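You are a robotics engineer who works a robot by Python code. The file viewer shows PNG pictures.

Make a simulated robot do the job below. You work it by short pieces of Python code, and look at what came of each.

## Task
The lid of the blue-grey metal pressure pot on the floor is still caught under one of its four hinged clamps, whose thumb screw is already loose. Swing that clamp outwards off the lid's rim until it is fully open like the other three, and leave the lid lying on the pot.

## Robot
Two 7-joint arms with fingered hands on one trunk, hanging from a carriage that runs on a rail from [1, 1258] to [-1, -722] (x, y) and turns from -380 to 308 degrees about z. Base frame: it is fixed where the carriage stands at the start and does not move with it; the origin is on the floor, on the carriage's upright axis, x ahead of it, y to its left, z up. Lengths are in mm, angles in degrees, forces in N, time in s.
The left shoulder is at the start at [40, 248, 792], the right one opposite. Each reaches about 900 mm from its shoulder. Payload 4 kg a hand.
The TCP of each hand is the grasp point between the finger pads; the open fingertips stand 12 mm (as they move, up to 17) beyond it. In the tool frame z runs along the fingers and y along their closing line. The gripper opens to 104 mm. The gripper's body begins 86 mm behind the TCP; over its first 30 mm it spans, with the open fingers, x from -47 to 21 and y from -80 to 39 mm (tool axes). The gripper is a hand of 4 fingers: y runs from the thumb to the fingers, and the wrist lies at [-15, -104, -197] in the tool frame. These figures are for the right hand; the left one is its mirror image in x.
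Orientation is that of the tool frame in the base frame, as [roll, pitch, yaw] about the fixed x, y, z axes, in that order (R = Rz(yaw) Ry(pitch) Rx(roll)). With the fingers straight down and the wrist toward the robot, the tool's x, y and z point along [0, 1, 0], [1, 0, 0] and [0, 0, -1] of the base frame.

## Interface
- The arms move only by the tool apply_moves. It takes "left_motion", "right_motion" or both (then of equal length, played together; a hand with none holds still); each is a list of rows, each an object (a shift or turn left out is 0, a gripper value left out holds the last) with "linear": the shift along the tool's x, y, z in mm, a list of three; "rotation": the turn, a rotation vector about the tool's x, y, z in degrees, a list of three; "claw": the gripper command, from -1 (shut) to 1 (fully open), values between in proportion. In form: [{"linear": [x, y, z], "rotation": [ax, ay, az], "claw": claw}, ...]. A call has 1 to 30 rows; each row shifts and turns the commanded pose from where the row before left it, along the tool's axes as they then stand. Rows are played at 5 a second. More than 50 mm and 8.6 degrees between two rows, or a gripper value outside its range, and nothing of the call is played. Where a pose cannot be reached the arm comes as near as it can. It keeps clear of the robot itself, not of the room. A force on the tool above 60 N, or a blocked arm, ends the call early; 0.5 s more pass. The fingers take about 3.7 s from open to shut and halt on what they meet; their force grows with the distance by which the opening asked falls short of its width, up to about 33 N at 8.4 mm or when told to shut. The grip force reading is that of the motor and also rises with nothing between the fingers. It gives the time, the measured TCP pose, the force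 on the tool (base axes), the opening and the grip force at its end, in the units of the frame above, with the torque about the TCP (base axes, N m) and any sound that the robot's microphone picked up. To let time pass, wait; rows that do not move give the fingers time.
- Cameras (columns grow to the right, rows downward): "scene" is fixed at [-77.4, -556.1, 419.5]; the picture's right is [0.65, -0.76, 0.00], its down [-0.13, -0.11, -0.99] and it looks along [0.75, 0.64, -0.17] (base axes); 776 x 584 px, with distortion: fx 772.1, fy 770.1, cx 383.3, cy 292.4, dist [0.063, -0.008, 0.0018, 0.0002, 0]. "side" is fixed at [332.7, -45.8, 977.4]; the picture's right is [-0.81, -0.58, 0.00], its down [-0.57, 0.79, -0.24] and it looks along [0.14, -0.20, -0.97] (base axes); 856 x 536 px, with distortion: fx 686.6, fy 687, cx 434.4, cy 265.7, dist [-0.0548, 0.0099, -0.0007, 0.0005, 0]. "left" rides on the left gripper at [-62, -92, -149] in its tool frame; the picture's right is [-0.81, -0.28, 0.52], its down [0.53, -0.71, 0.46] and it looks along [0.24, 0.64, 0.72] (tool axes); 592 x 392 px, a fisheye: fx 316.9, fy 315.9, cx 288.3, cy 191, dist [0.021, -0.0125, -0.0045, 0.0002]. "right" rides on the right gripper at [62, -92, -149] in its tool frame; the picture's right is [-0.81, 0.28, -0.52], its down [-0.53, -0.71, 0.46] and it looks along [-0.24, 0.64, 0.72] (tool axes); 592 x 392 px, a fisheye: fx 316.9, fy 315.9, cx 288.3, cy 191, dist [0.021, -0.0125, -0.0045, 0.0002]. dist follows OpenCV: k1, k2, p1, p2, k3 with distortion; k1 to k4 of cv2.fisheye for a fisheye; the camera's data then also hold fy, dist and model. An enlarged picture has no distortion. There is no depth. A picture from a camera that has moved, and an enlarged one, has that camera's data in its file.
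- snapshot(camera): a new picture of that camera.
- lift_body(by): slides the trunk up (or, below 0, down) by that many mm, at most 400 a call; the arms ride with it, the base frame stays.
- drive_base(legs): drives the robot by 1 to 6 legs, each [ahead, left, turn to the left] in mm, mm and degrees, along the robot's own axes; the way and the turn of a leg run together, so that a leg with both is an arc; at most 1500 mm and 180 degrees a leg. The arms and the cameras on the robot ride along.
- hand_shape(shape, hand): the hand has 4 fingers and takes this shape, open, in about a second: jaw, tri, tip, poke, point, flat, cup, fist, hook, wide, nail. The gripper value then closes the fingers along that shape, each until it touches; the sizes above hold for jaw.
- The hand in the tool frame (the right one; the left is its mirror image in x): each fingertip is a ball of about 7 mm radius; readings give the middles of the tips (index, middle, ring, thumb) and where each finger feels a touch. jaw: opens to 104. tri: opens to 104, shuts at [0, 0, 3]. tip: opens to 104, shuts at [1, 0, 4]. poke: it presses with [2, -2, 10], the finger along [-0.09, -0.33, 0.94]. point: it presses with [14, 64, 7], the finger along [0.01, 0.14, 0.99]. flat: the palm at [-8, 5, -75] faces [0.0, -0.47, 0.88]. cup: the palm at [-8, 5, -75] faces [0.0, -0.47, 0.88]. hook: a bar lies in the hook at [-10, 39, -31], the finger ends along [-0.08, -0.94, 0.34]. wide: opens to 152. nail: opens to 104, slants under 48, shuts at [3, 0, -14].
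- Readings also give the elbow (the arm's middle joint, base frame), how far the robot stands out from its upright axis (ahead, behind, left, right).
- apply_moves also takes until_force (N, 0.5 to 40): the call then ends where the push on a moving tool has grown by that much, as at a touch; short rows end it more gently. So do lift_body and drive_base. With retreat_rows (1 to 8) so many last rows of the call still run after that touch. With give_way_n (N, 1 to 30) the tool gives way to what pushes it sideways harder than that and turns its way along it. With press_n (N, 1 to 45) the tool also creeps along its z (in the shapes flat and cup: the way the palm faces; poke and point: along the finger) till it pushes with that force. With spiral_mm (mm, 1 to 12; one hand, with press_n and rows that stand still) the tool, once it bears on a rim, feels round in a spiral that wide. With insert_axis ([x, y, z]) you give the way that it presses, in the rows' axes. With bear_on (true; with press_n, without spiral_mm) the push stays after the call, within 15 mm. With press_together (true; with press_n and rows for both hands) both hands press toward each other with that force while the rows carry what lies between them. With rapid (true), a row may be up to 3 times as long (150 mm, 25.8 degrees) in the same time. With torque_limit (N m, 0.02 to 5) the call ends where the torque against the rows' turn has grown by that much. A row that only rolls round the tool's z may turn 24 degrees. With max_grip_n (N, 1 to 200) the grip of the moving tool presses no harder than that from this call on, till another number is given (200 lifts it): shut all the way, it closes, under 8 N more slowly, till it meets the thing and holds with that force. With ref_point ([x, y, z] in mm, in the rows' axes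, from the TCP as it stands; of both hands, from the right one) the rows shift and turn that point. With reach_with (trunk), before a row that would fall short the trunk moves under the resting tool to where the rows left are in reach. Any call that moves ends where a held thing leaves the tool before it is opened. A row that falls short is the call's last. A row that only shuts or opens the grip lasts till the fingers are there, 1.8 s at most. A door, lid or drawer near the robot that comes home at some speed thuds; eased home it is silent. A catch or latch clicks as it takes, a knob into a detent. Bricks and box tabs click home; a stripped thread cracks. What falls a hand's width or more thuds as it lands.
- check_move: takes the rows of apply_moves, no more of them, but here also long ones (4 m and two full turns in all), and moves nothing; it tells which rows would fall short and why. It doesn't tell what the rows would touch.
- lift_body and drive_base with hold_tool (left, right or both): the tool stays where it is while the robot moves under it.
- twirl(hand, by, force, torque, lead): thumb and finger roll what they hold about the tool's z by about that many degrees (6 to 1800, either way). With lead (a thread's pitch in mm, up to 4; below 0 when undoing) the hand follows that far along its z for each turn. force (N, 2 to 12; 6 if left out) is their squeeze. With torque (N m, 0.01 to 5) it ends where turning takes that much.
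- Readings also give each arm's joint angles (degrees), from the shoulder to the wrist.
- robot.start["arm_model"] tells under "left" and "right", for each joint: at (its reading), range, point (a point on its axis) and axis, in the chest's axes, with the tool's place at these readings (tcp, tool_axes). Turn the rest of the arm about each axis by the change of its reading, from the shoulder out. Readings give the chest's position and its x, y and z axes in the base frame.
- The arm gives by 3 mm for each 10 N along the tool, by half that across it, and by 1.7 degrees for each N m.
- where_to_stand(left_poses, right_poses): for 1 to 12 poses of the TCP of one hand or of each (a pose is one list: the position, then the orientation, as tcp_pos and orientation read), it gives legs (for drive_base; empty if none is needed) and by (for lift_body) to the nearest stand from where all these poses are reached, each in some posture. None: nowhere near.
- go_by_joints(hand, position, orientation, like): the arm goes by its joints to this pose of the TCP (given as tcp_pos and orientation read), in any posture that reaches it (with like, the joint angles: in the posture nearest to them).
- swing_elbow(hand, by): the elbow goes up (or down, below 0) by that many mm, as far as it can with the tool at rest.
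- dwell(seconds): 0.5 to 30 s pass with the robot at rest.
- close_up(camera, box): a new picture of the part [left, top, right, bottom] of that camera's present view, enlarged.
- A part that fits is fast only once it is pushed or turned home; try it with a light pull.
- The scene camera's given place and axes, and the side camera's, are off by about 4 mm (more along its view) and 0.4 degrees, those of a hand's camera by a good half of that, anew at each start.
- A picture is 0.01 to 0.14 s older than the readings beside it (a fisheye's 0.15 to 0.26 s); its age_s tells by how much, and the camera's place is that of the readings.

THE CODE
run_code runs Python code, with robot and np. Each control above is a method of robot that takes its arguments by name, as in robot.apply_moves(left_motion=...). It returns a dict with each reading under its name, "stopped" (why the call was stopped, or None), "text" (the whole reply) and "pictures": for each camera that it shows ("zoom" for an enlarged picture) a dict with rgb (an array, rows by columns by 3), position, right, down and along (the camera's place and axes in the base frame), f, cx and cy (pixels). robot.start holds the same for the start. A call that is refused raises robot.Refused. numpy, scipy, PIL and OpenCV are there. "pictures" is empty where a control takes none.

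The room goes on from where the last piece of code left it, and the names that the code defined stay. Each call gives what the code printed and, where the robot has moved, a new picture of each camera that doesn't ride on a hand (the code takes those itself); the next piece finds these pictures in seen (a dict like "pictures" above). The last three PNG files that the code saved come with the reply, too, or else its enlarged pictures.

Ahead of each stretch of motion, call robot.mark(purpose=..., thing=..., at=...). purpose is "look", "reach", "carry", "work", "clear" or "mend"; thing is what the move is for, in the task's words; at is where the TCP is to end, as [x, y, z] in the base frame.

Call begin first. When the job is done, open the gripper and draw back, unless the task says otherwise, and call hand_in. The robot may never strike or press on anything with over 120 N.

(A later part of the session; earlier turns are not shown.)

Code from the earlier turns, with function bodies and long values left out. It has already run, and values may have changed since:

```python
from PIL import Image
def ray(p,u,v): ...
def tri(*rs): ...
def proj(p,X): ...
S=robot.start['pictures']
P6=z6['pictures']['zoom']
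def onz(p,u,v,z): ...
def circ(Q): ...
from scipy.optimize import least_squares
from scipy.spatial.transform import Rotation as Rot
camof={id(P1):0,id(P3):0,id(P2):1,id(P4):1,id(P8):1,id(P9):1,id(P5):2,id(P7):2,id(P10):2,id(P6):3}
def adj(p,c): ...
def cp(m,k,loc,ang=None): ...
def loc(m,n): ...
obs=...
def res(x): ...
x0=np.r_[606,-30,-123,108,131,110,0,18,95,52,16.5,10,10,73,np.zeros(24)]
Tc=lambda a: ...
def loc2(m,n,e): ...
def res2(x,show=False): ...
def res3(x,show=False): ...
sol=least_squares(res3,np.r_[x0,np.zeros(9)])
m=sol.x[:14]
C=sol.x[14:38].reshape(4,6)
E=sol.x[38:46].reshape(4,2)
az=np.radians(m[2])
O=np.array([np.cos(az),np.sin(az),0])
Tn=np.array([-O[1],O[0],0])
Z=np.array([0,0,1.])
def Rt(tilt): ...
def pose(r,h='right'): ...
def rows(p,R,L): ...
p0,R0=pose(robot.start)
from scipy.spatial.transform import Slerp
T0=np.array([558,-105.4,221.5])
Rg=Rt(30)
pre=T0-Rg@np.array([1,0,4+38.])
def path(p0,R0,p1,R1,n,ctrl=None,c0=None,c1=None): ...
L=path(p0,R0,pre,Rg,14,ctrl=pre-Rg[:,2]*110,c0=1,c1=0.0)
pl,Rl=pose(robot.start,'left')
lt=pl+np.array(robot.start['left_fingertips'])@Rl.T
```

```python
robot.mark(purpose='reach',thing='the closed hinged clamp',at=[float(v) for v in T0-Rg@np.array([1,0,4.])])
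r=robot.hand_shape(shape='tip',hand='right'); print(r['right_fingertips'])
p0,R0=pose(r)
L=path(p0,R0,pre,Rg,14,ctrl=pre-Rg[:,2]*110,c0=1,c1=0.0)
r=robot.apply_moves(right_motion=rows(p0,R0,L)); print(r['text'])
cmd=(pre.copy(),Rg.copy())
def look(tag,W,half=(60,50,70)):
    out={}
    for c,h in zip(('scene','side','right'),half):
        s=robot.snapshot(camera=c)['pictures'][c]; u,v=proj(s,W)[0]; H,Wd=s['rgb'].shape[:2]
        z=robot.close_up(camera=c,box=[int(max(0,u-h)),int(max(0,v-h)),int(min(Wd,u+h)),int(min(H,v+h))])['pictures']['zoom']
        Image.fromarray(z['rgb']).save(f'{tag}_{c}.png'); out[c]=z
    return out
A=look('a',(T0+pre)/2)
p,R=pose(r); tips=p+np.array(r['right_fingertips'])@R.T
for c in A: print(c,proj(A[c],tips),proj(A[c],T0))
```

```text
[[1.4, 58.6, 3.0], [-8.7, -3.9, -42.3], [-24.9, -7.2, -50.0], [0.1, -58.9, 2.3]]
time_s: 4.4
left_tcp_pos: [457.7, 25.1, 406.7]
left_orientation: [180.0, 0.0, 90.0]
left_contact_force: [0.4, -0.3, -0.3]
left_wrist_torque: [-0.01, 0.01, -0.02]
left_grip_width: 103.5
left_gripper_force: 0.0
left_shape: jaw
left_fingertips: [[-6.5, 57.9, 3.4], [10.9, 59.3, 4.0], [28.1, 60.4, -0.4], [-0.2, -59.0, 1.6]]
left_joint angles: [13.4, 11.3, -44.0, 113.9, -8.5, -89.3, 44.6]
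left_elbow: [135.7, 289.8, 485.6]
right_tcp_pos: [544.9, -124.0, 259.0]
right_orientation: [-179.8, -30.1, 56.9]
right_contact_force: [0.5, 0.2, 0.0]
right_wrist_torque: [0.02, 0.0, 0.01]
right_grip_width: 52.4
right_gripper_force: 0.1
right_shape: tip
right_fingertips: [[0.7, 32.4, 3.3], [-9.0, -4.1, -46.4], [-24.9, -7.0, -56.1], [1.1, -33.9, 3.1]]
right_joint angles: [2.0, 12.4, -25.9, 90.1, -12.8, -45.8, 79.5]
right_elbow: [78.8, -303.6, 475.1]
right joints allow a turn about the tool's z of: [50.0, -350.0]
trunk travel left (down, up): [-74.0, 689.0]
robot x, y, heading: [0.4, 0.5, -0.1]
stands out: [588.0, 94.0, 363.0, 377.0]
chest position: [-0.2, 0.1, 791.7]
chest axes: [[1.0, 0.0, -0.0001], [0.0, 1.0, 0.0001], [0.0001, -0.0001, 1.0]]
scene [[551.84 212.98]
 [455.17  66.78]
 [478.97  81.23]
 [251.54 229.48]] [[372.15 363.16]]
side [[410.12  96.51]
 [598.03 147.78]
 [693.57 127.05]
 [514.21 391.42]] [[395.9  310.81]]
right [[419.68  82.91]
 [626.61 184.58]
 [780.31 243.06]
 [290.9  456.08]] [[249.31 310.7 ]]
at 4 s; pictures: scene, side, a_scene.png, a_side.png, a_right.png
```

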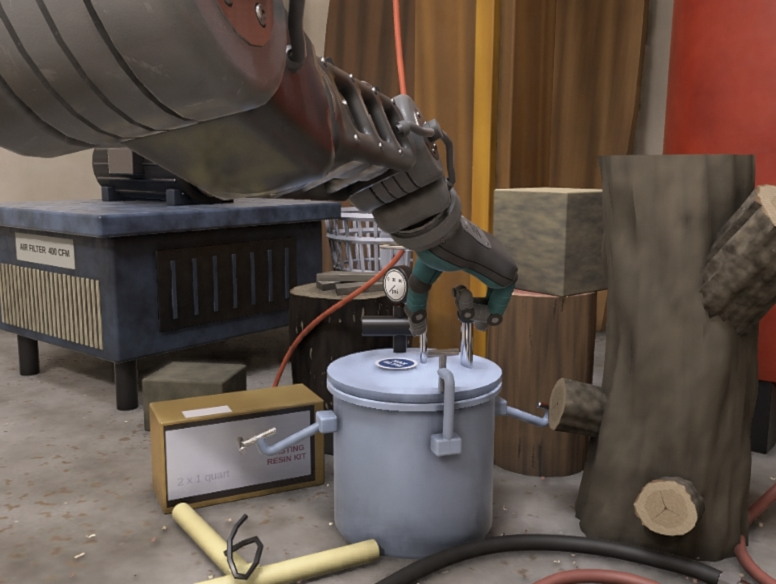

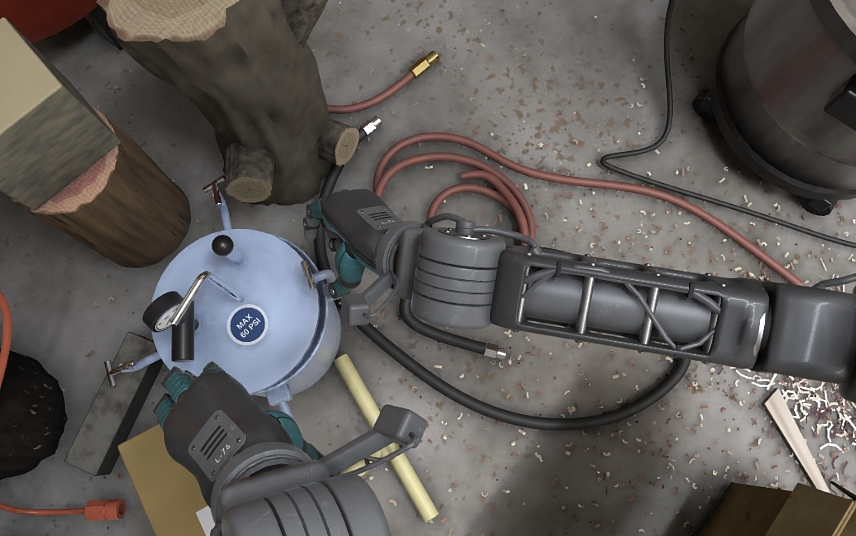

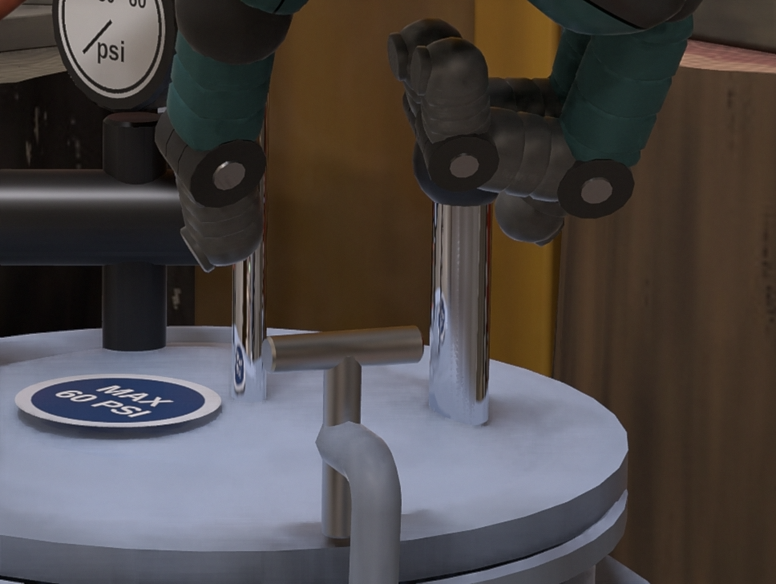

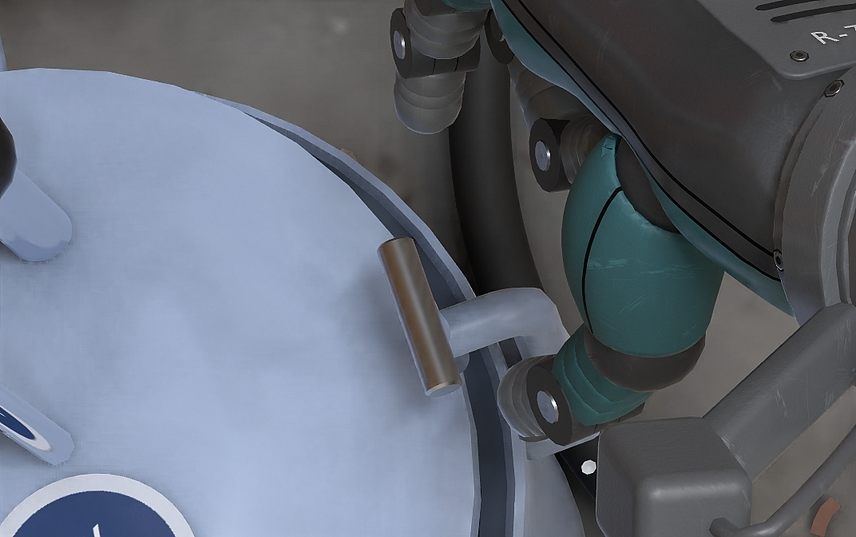

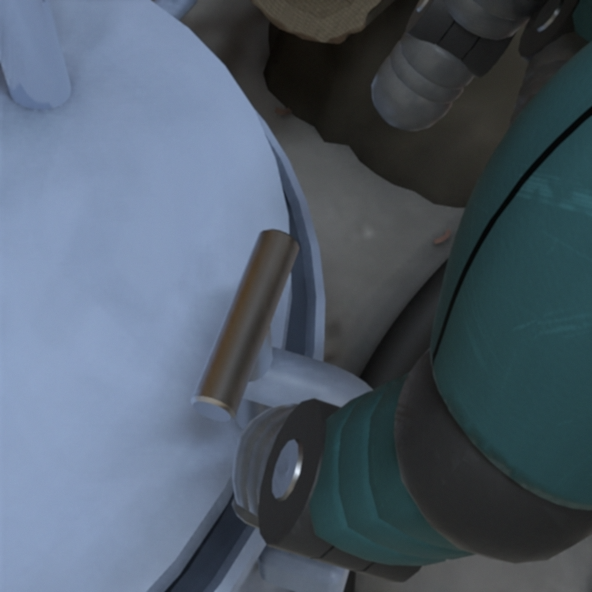

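```python
off={'scene':np.array([-26,0]),'side':np.array([18,4]),'right':np.array([-8,9])}
e1={'scene':(269,354),'side':(444,388),'right':(213,408)}
e2={'scene':(421,343),'side':(396,244),'right':(279,242)}
Ea,ea=tri(*[ray(A[c],*(np.array(e1[c])-off[c])) for c in A]);Eb,eb=tri(*[ray(A[c],*(np.array(e2[c])-off[c])) for c in A])
print(Ea,ea,Eb,eb,(Ea+Eb)/2,np.linalg.norm(Ea-Eb))
print(tri(ray(A['right'],*e1['right']),ray(P6,258,194)),tri(ray(A['right'],*e2['right']),ray(P6,385,183)))
from PIL import ImageDraw
for c in A:
    im=Image.fromarray(np.clip(255*(A[c]['rgb']/255.)**.65,0,255).astype('uint8'));d=ImageDraw.Draw(im)
    for W in tips[[0,3]]:
        u,v=proj(A[c],W)[0]+off[c];rr=7*A[c]['f']/((W-A[c]['position'])@A[c]['along'])
        d.ellipse([u-rr,v-rr,u+rr,v+rr],outline='yellow')
    im.save(f'o_{c}.png')
```

```text
[541.99 -96.8  225.19] [0.1, 0.4, 0.4] [ 569.84 -115.39  224.98] [0.9, 0.5, 0.5] [ 555.91 -106.09  225.08] 33.48834489195518
(array([543.97, -96.35, 219.8 ]), [1.0, 1.0]) (array([ 572.66, -114.72,  218.91]), [1.3, 1.3])
at 4 s; pictures: o_scene.png, o_side.png, o_right.png
```

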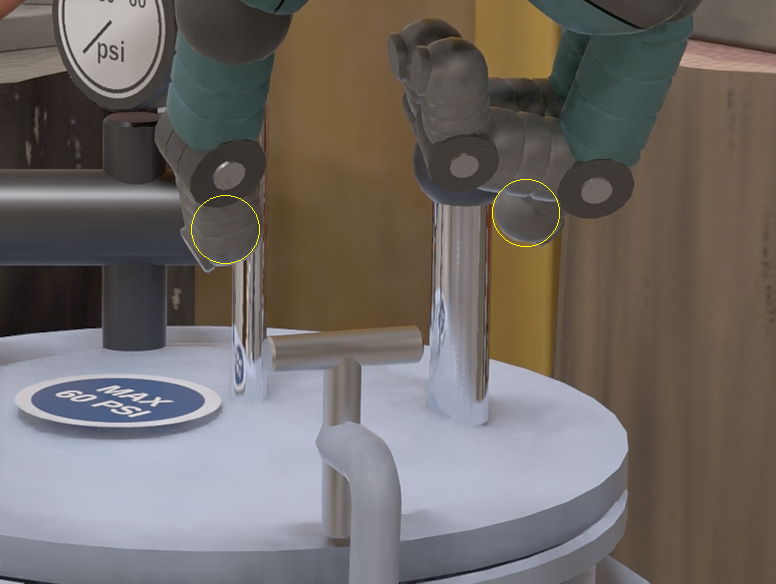

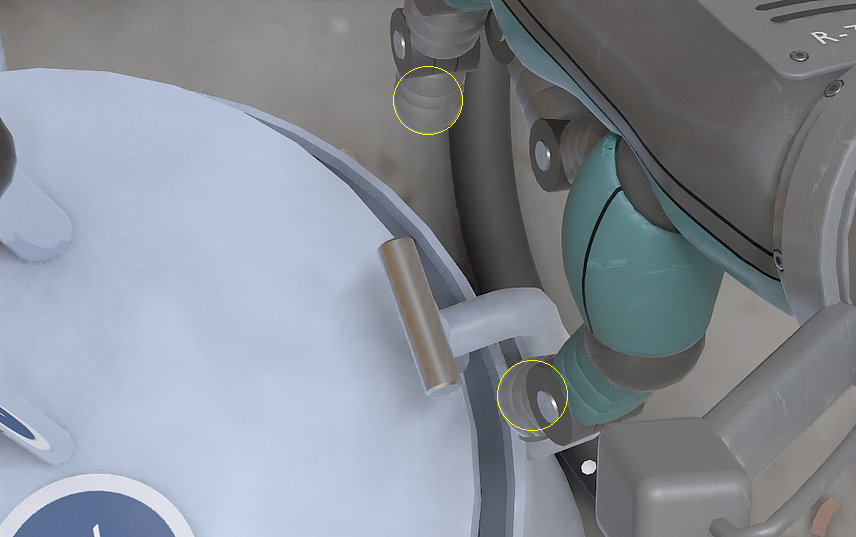

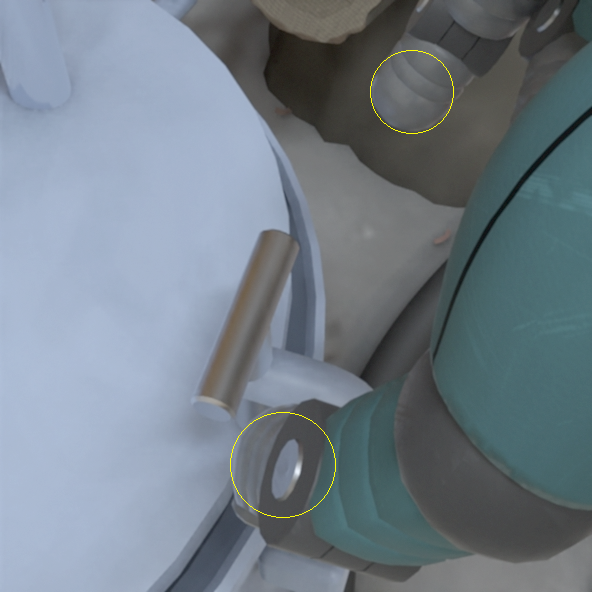

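```python
T1=(Ea+Eb)/2; pin=np.array([0.9,-0.6,2.9])
g=T1-Rg@pin
robot.mark(purpose='reach',thing='the closed hinged clamp',at=[float(v) for v in g])
p,R=pose(r)
L=path(p,R,g,Rg,5,c0=0,c1=-0.15)
r=robot.apply_moves(right_motion=rows(p,R,L))
def brief(r): print({k:v for k,v in r.items() if k.startswith('right') or k in('stopped','time_s') or 'sound' in k})
brief(r)
B=look('b',T1,(45,40,60))
p,R=pose(r); tips=p+np.array(r['right_fingertips'])@R.T
print(tips[[0,3]],R.T@(T1-tips[[0,3]].mean(0)))
```

```text
{'stopped': None, 'time_s': 5.9, 'right_tcp_pos': [554.1, -107.4, 227.0], 'right_orientation': [-179.9, -30.0, 57.0], 'right_contact_force': [0.6, 0.4, -0.1], 'right_wrist_torque': [0.01, 0.02, -0.01], 'right_grip_width': 44.4, 'right_gripper_force': 0.0, 'right_shape': 'tip', 'right_fingertips': [[0.4, 29.0, 4.1], [-9.0, -4.1, -46.4], [-25.1, -6.9, -54.7], [-0.4, -29.8, 2.3]], 'right_joint angles': [7.3, 13.4, -33.1, 81.2, -16.0, -42.4, 89.3], 'right_elbow': [106.5, -307.3, 481.2], "right joints allow a turn about the tool's z of": [70.0, -350.0]}
[[ 579.73 -121.16  223.61]
 [ 529.53  -90.52  224.85]] [ 0.84  1.21 -0.5 ]
at 6 s; pictures: scene, side, b_scene.png, b_side.png, b_right.png
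```

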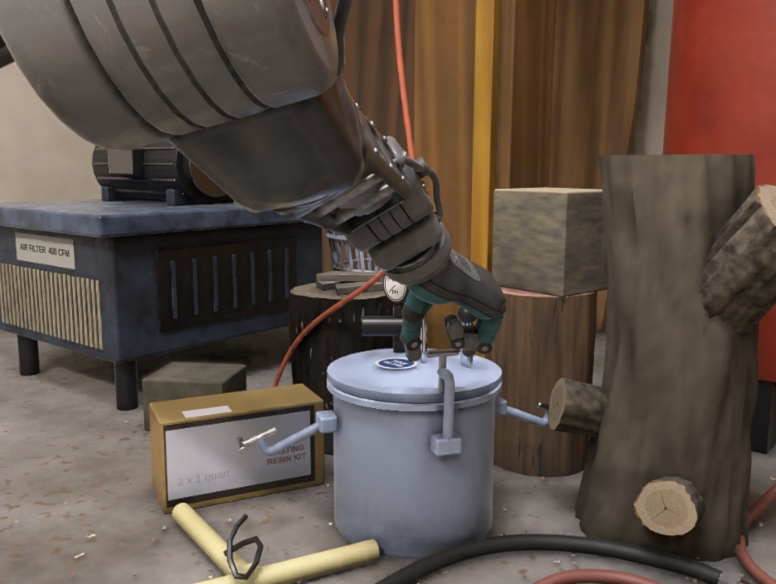

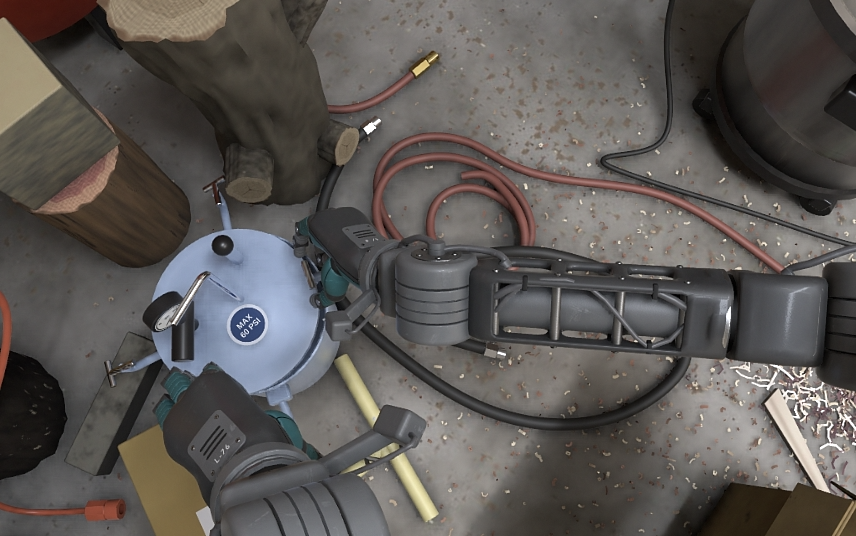

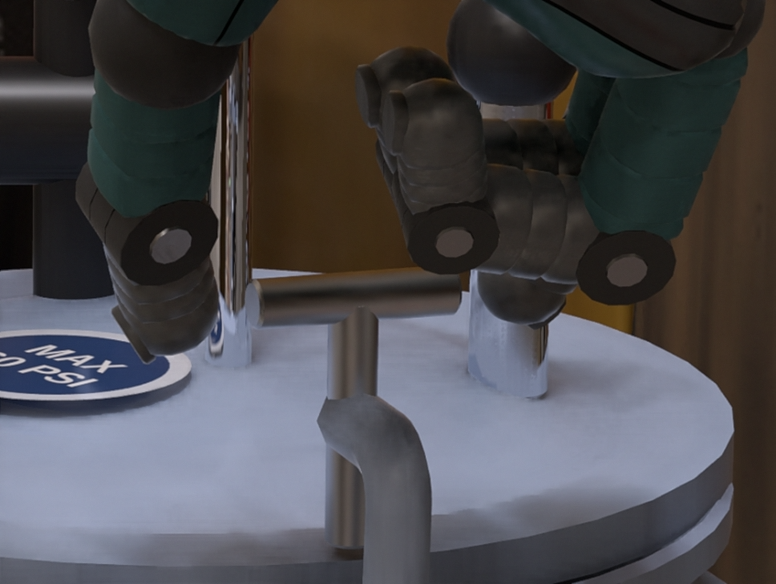

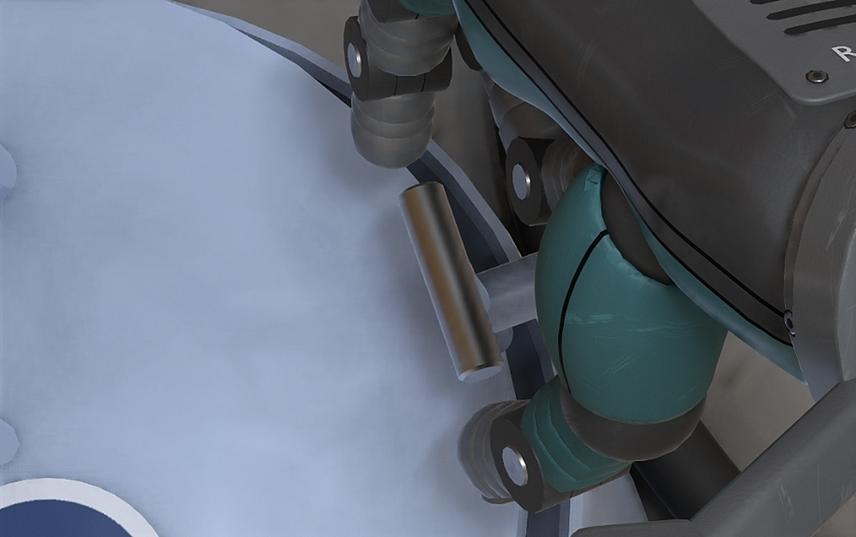

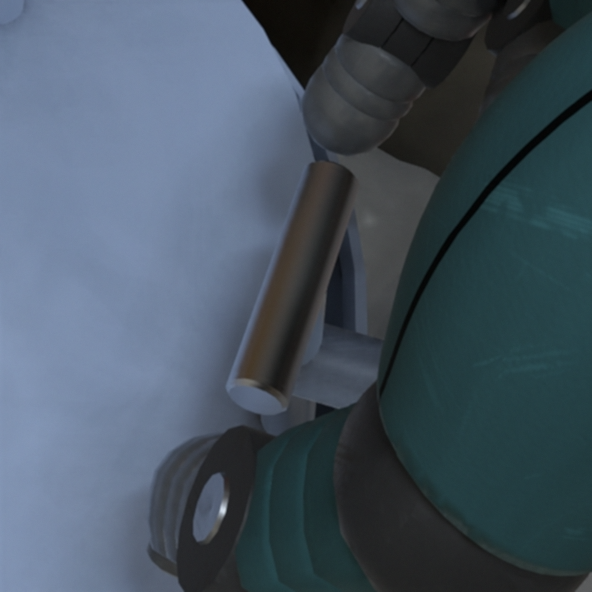

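```python
r=robot.apply_moves(right_motion=[{'claw':-1},{'claw':-1}],max_grip_n=12)
print(r['text'])
B=look('c',T1,(45,40,60))
p,R=pose(r); tips=p+np.array(r['right_fingertips'])@R.T
print(tips[[0,3]],R.T@(T1-tips[[0,3]].mean(0)))
```

```text
time_s: 7.6
left_tcp_pos: [457.9, 24.9, 406.8]
left_orientation: [180.0, 0.0, 90.0]
left_contact_force: [-0.6, 0.5, -0.7]
left_mean force: [-0.14, 0.24, 0.1]
left_wrist_torque: [-0.01, 0.0, 0.0]
left_grip_width: 103.5
left_gripper_force: 0.1
left_shape: jaw
left_fingertips: [[-6.5, 57.9, 3.4], [10.9, 59.3, 4.0], [28.1, 60.4, -0.4], [-0.2, -59.0, 1.6]]
left_joint angles: [13.5, 11.3, -44.0, 113.9, -8.5, -89.3, 44.6]
left_elbow: [136.7, 291.8, 485.6]
right_tcp_pos: [555.7, -108.1, 227.6]
right_orientation: [-179.8, -30.1, 56.9]
right_contact_force: [0.2, 0.2, 0.6]
right_mean force: [0.15, -0.03, 0.19]
right_wrist_torque: [-0.02, -0.01, -0.02]
right_grip_width: 29.9
right_gripper_force: 11.6
right_shape: tip
right_fingertips: [[0.0, 21.7, 4.1], [-9.5, -4.2, -53.5], [-24.6, -6.8, -61.7], [0.2, -21.9, 2.8]]
right_touch: [[-0.6, 17.2, 3.5], -, -, [0.2, -17.0, 3.0]]
right_joint angles: [7.4, 13.4, -33.1, 81.0, -15.9, -42.3, 89.3]
right_elbow: [106.8, -307.6, 476.7]
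right joints allow a turn about the tool's z of: [70.0, -350.0]
trunk travel left (down, up): [-74.0, 689.0]
robot x, y, heading: [0.4, 0.5, -0.1]
stands out: [593.0, 94.0, 363.0, 384.0]
chest position: [-0.1, 0.0, 791.4]
chest axes: [[1.0, 0.0, 0.0], [0.0, 1.0, 0.0], [0.0, 0.0, 1.0]]
[[ 575.01 -118.19  223.99]
 [ 538.19  -94.85  225.34]] [ 0.19 -0.81 -0.37]
at 8 s; pictures: scene, side, c_scene.png, c_side.png, c_right.png
```

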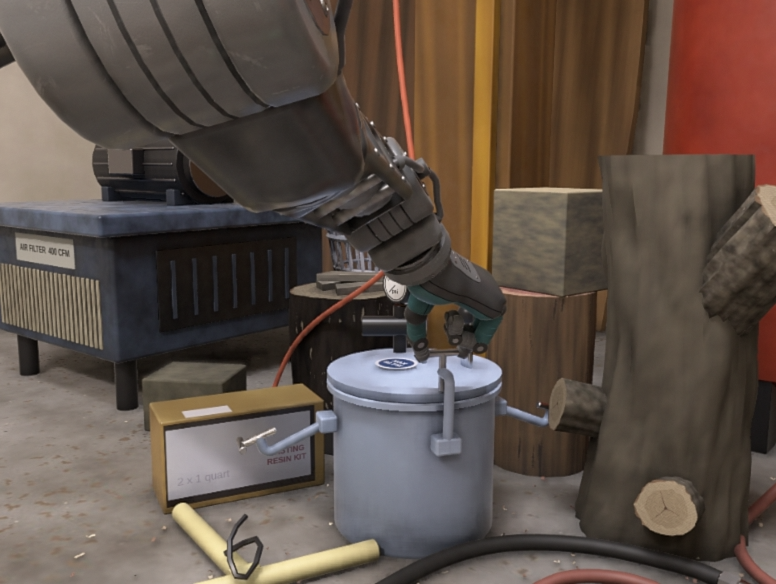

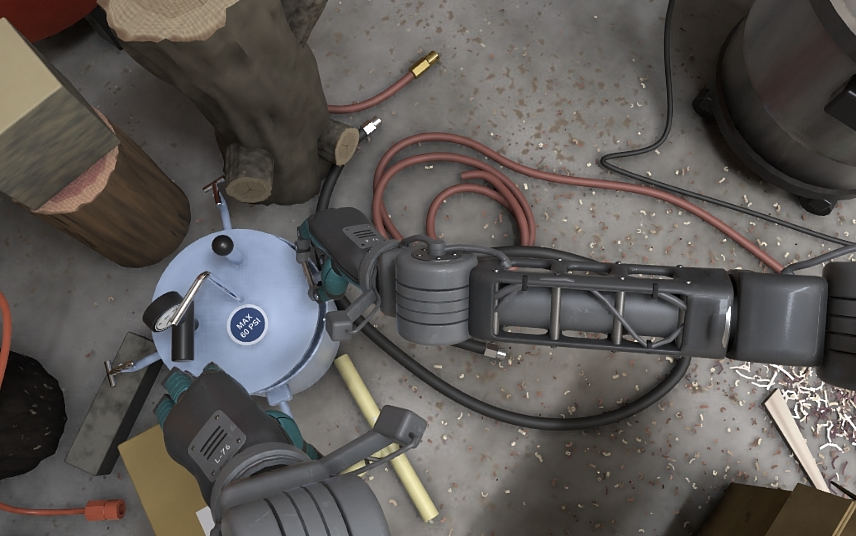

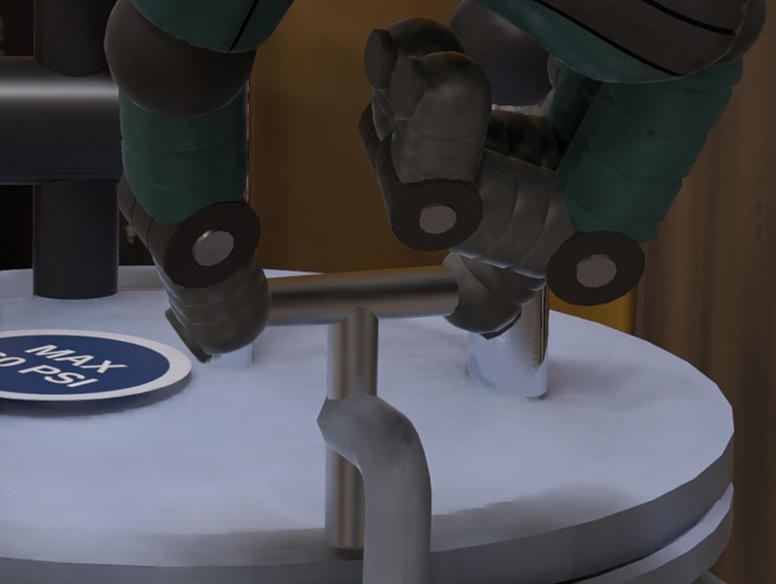

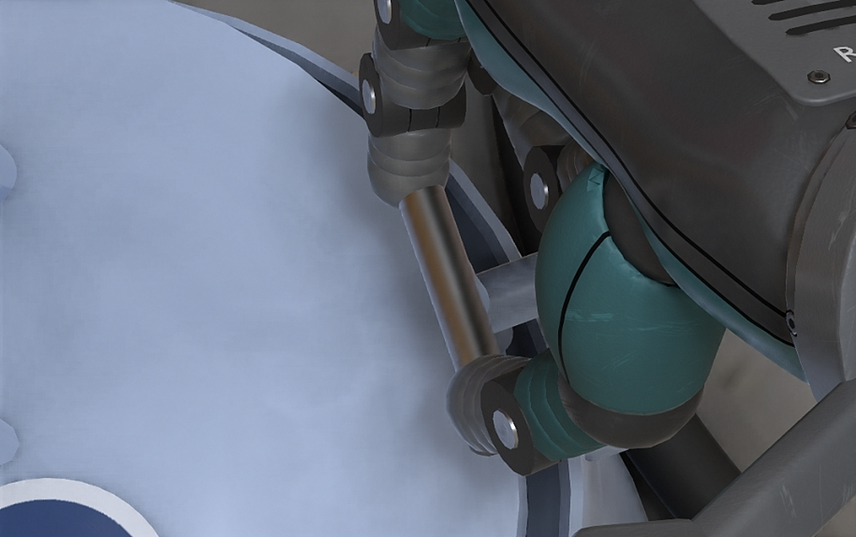

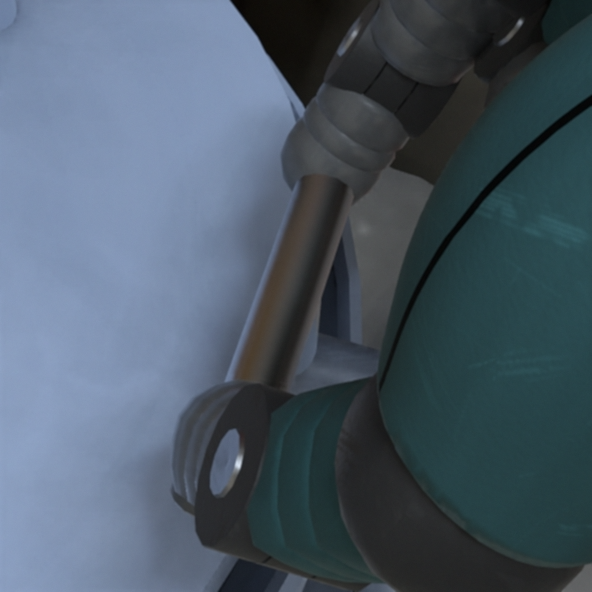

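```python
p,R=pose(r); pinc=np.array([0.1,0,3.3]); Tg=p+R@pinc
Hg=Tg+15.8*O-94.3*Z
def arc(a):
    T=Hg+Rot.from_rotvec(Tn*np.radians(a)).apply(Tg-Hg)
    Q=Rot.from_rotvec(Tn*np.radians(a*20/110)).as_matrix()@Rgr
    return T-Q@pinc,Q
Rgr=R.copy()
print(arc(110)[0],arc(110)[1][:,2],Rt(50)[:,2])
assert (arc(110)[0]-Hg)@O>80
robot.mark(purpose='work',thing='the closed hinged clamp',at=[float(v) for v in arc(110)[0]])
L=[arc(a) for a in np.r_[2,5,np.arange(10,106,5)]]
r=robot.apply_moves(right_motion=rows(p,R,L),until_force=7)
print(r['text'])
p,R=pose(r)
B=look('d',p+R@pinc-O*30,(80,60,110))
```

```text
[ 495.25 -200.81  115.13] [ 0.42  0.64 -0.64] [ 0.42  0.64 -0.64]
time_s: 15.1
left_tcp_pos: [460.5, 26.8, 407.5]
left_orientation: [180.0, 0.0, 90.0]
left_contact_force: [-0.2, 0.6, -1.0]
left_wrist_torque: [0.0, 0.02, 0.03]
left_grip_width: 103.5
left_gripper_force: 0.0
left_shape: jaw
left_fingertips: [[-6.5, 57.9, 3.4], [10.9, 59.3, 4.0], [28.1, 60.4, -0.4], [-0.2, -59.0, 1.6]]
left_joint angles: [13.5, 11.3, -44.0, 113.9, -8.5, -89.4, 44.6]
left_elbow: [136.7, 291.8, 485.6]
right_tcp_pos: [494.9, -201.1, 123.1]
right_orientation: [179.4, -49.1, 57.5]
right_contact_force: [-0.4, 0.5, 0.4]
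right_wrist_torque: [-0.02, -0.01, 0.0]
right_grip_width: 29.9
right_gripper_force: 11.8
right_shape: tip
right_fingertips: [[-0.2, 20.7, 3.6], [-9.2, -1.9, -59.0], [-24.2, -3.5, -66.0], [0.9, -22.1, 3.1]]
right_touch: [[-0.2, 17.3, 3.9], -, -, [1.5, -17.2, 3.4]]
right_joint angles: [-2.6, 11.8, -15.1, 58.9, -21.3, 5.8, 94.5]
right_elbow: [55.7, -307.5, 474.8]
right joints allow a turn about the tool's z of: [140.0, -40.0]
trunk travel left (down, up): [-74.0, 689.0]
robot x, y, heading: [0.4, 0.5, -0.1]
stands out: [535.0, 94.0, 363.0, 370.0]
chest position: [0.4, 0.5, 791.3]
chest axes: [[1.0, 0.0, 0.0004], [0.0, 1.0, 0.0004], [-0.0004, -0.0004, 1.0]]
at 15 s; pictures: scene, side, d_scene.png, d_side.png, d_right.png
```

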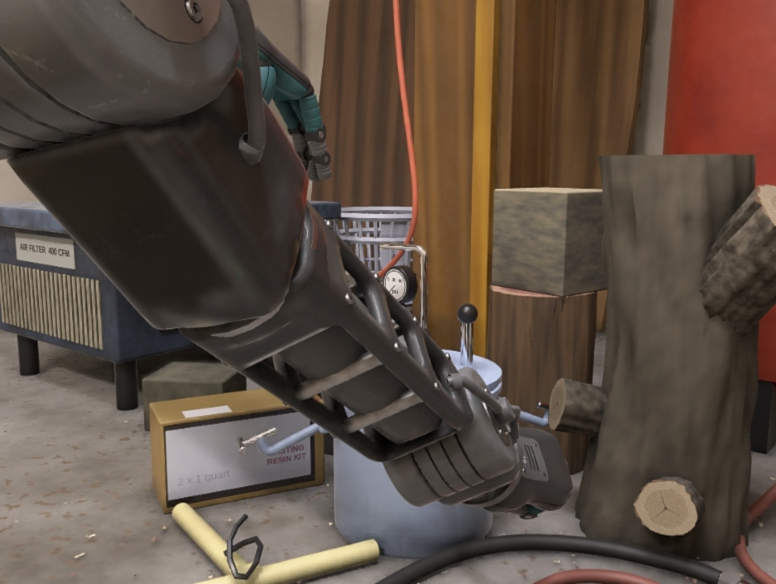

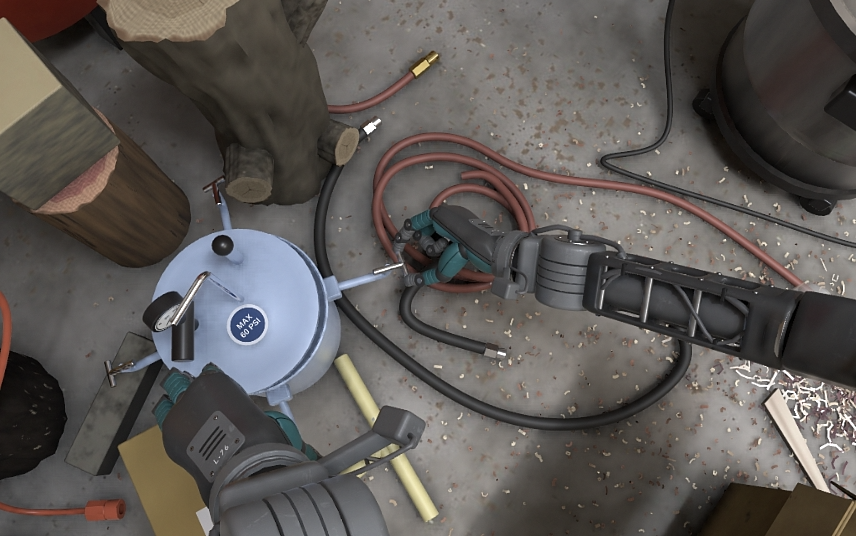

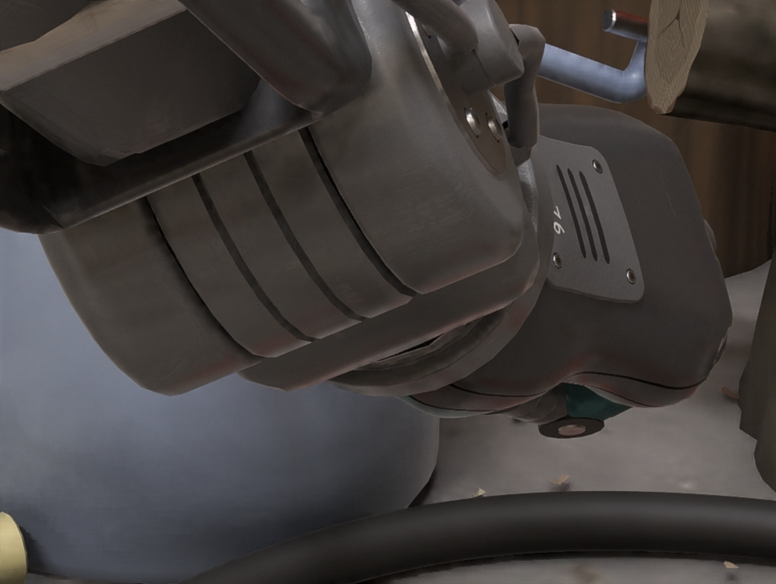

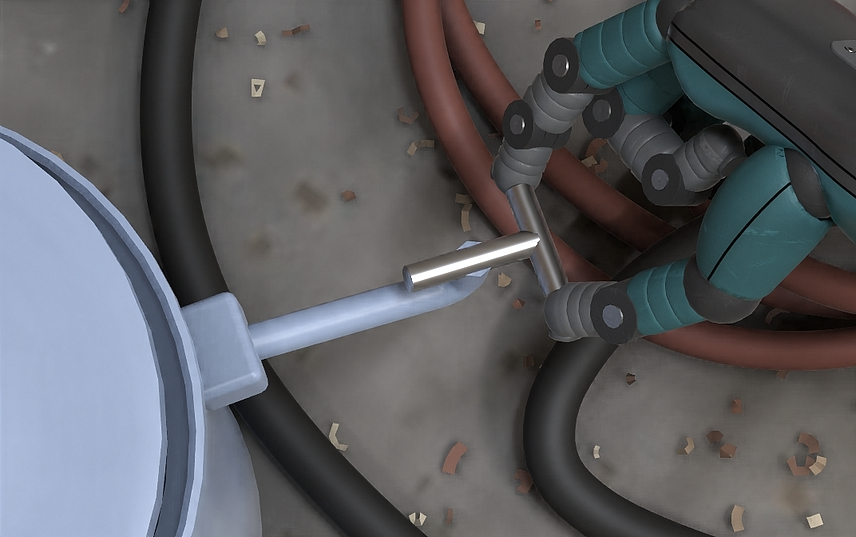

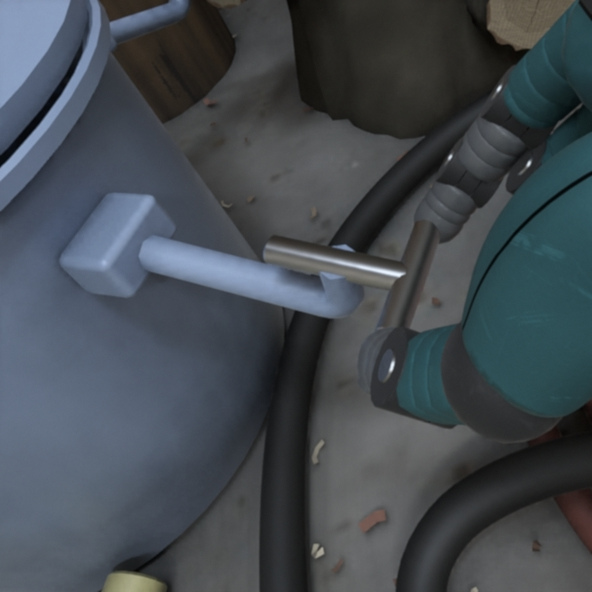

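```python
L=[arc(a) for a in np.arange(106.5,115.6,1.5)]
r=robot.apply_moves(right_motion=rows(*arc(105),L),until_force=2.5)
brief(r)
p,R=pose(r); v=p+R@pinc-Hg; v0=Tg-Hg
print('angle',np.degrees(np.arctan2(v@O,v@Z)-np.arctan2(v0@O,v0@Z)))
B=look('e',p+R@pinc-O*30,(80,60,110))
```

```text
{'stopped': "stopped in row 6 (right hand): the force on the tool changed by as much as was asked; the commanded pose now lies on the row's line, as far along as the tool got", 'time_s': 16.7, 'right_tcp_pos': [496.4, -198.9, 114.0], 'right_orientation': [179.6, -50.3, 57.3], 'right_contact_force': [0.6, 0.4, 1.5], 'right_wrist_torque': [0.03, -0.02, -0.01], 'right_grip_width': 29.9, 'right_gripper_force': 12.0, 'right_shape': 'tip', 'right_fingertips': [[-0.2, 20.7, 3.6], [-9.2, -1.9, -59.0], [-24.2, -3.5, -66.0], [0.9, -22.1, 3.1]], 'right_touch': [[0.2, 17.9, 3.4], None, None, [1.2, -16.9, 2.3]], 'right_joint angles': [-0.8, 10.2, -13.8, 53.8, -21.1, 9.8, 93.4], 'right_elbow': [67.7, -300.0, 470.4], "right joints allow a turn about the tool's z of": [140.0, -30.0]}
angle 110.92270634216027
at 17 s; pictures: scene, side, e_scene.png, e_side.png, e_right.png
```

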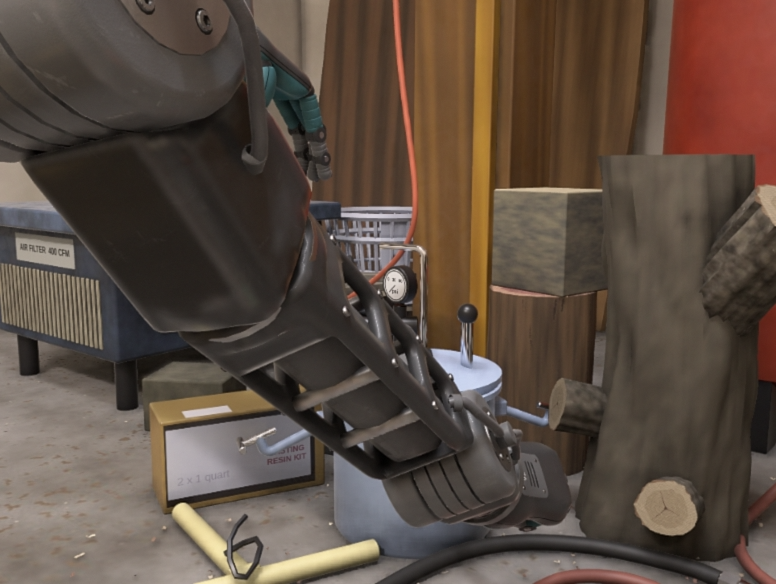

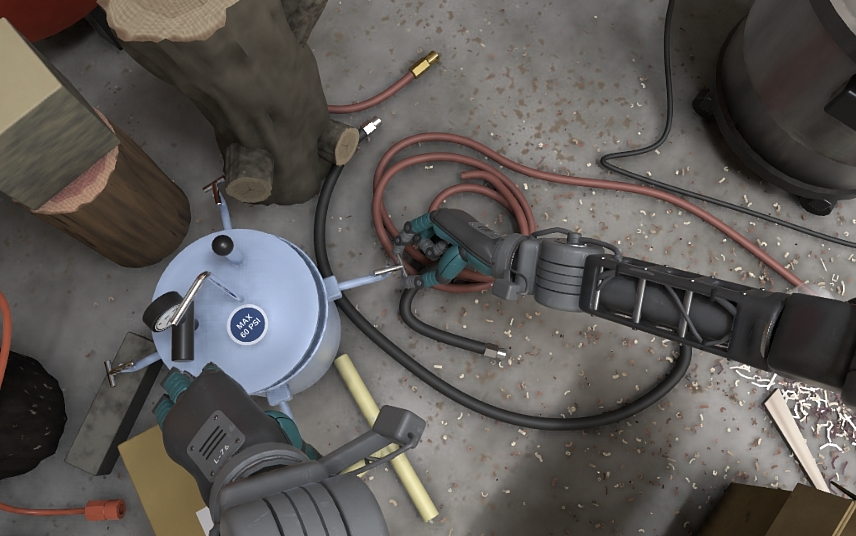

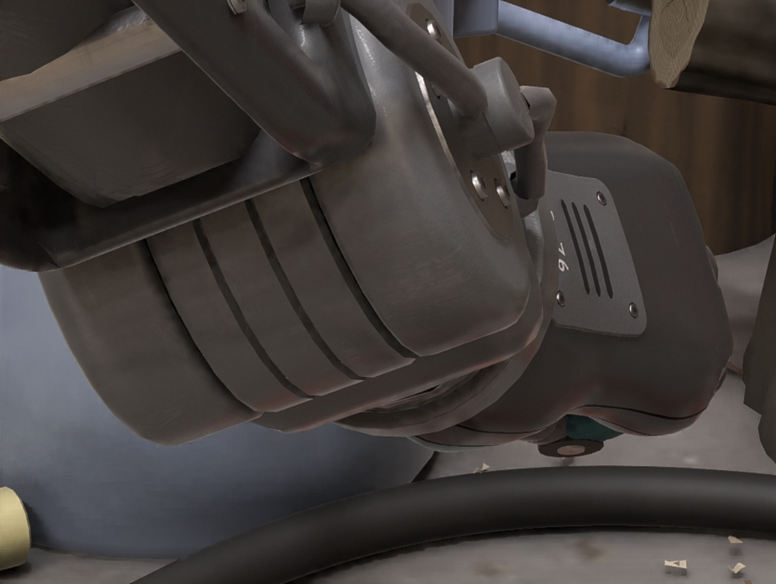

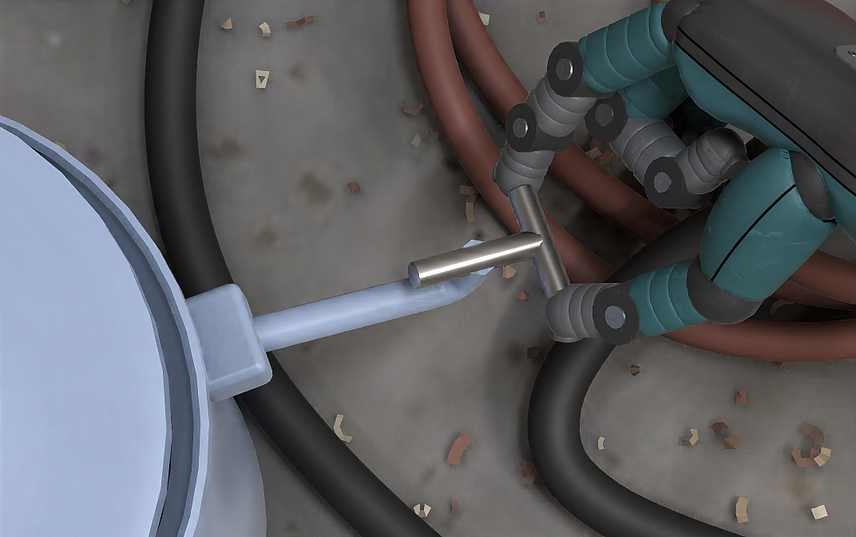

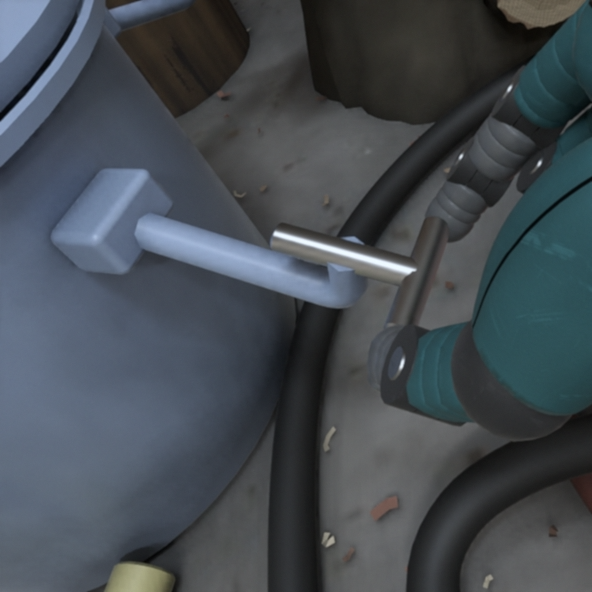

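```python
p,R=pose(r)
end=np.array([440,-260,300.])
L=path(p,R,end,Rt(30),10,ctrl=p-R[:,2]*80,c0=0.1,c1=1)
mv=[{'claw':0.0}]+rows(p,R,L)
ck=robot.check_move(right_motion=mv)['text']; print(ck)
if 'every row is in reach' in ck:
    robot.mark(purpose='clear',thing='the opened hinged clamp',at=[float(v) for v in end])
    r=robot.apply_moves(right_motion=mv); print(r['text'])
    F1=robot.close_up(camera='scene',box=[225,330,565,560])['pictures']['zoom']
    F2=robot.close_up(camera='side',box=[310,230,430,320])['pictures']['zoom']
    F3=robot.close_up(camera='scene',box=[420,420,530,520])['pictures']['zoom']
    Image.fromarray(F1['rgb']).save('f1.png')
    for n,F,ci in (('f2',F2,1),('f3',F3,0)):
        im=Image.fromarray(F['rgb']);d=ImageDraw.Draw(im)
        for nm in('T-','T+','S'):
            u,v=proj(adj(F,C[ci]),cp(m,0,loc2(m,nm,E[0]),m[5]))[0]; d.ellipse([u-4,v-4,u+4,v+4],outline='red')
        im.save(n+'.png')
```

```text
every row is in reach
right fingertips at the last pose, as now bent (base frame): [[457.0, -272.0, 296.0], [416.0, -293.0, 346.0], [405.0, -306.0, 344.0], [422.0, -248.0, 297.0]]
time_s: 20.2
left_tcp_pos: [459.1, 25.8, 407.4]
left_orientation: [180.0, 0.0, 90.0]
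left_contact_force: [0.0, 0.4, 0.3]
left_wrist_torque: [0.0, -0.03, -0.01]
left_grip_width: 103.5
left_gripper_force: 0.0
left_shape: jaw
left_fingertips: [[-6.5, 57.9, 3.4], [10.9, 59.3, 4.0], [28.1, 60.4, -0.4], [-0.2, -59.0, 1.6]]
left_joint angles: [13.4, 11.3, -44.0, 113.9, -8.5, -89.3, 44.6]
left_elbow: [135.1, 288.6, 484.6]
right_tcp_pos: [438.9, -262.0, 298.7]
right_orientation: [-179.7, -30.1, 56.6]
right_contact_force: [-0.4, -0.4, 1.2]
right_wrist_torque: [0.02, 0.02, -0.01]
right_grip_width: 96.8
right_gripper_force: 0.1
right_shape: tip
right_fingertips: [[0.0, 58.3, 2.3], [-9.1, -3.3, -47.1], [-25.0, -6.7, -56.1], [0.3, -59.4, 2.0]]
right_joint angles: [-17.1, 45.7, -22.3, 114.7, -3.1, -42.9, 95.8]
right_elbow: [-2.7, -470.3, 560.7]
right joints allow a turn about the tool's z of: [130.0, -320.0]
trunk travel left (down, up): [-74.0, 689.0]
robot x, y, heading: [0.4, 0.5, -0.1]
stands out: [535.0, 94.0, 362.0, 556.0]
chest position: [-0.1, -0.3, 791.7]
chest axes: [[1.0, 0.0, 0.0], [0.0, 1.0, -0.0002], [0.0, 0.0002, 1.0]]
at 20 s; pictures: scene, side, f1.png, f2.png, f3.png
```

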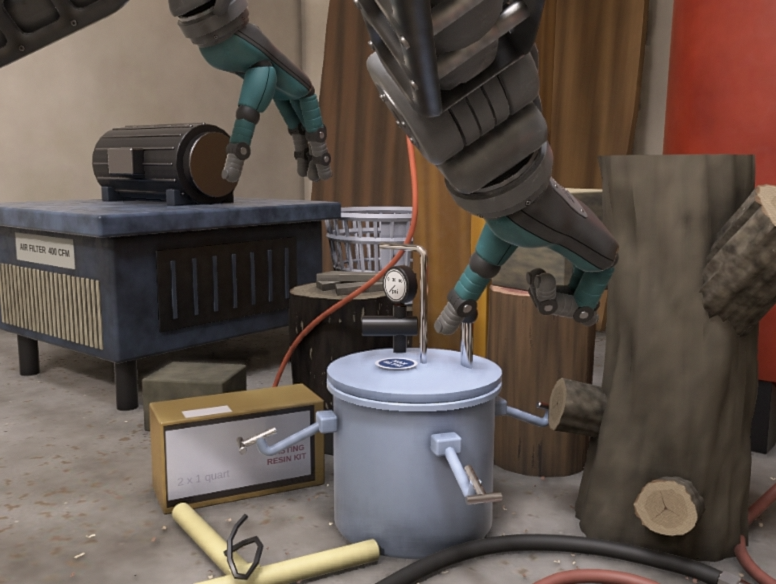

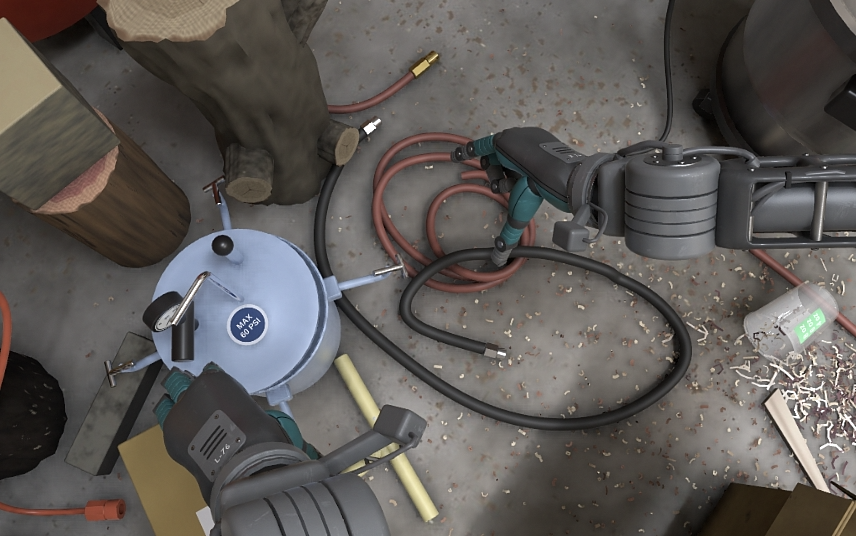

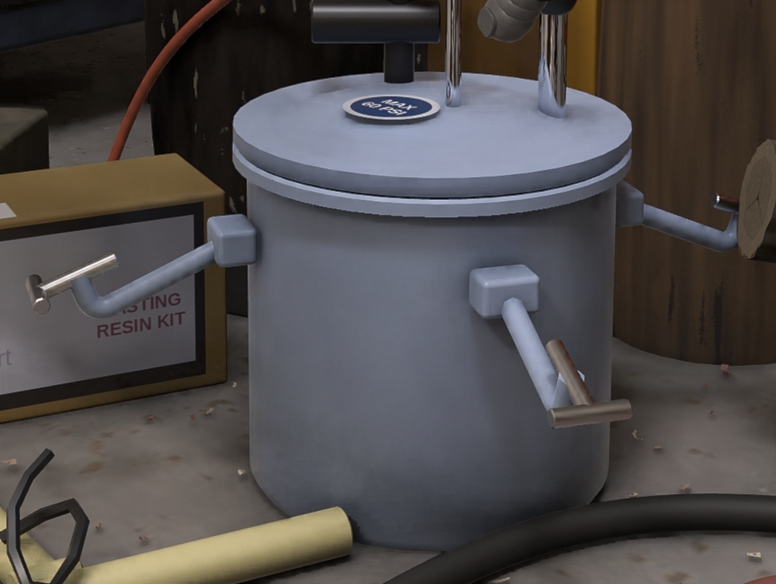

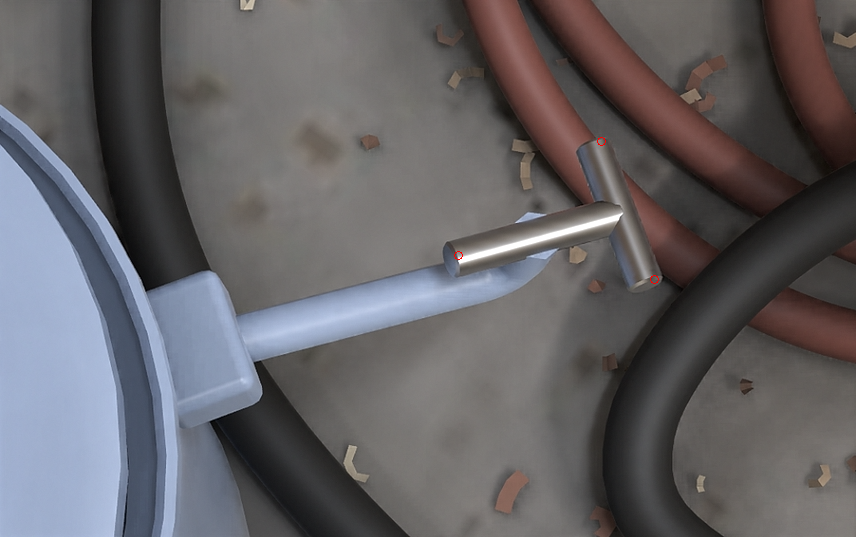

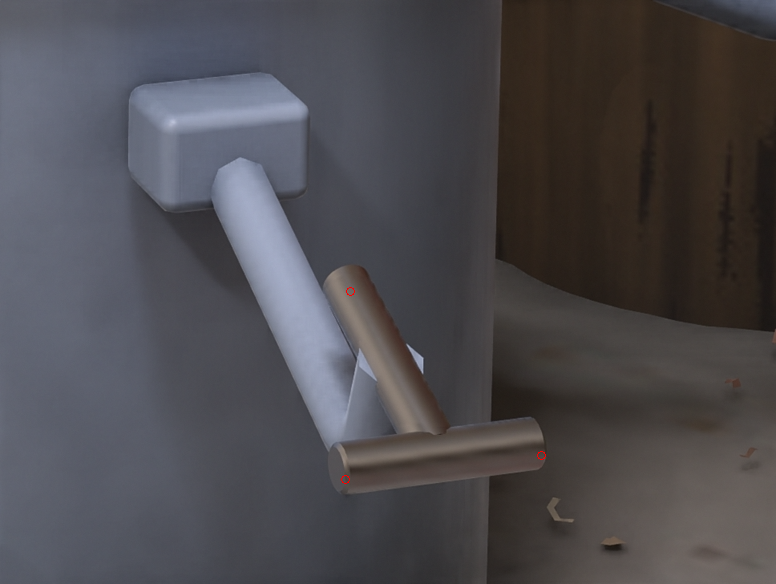

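Request:
hand_in()

```text
Handed in.
```

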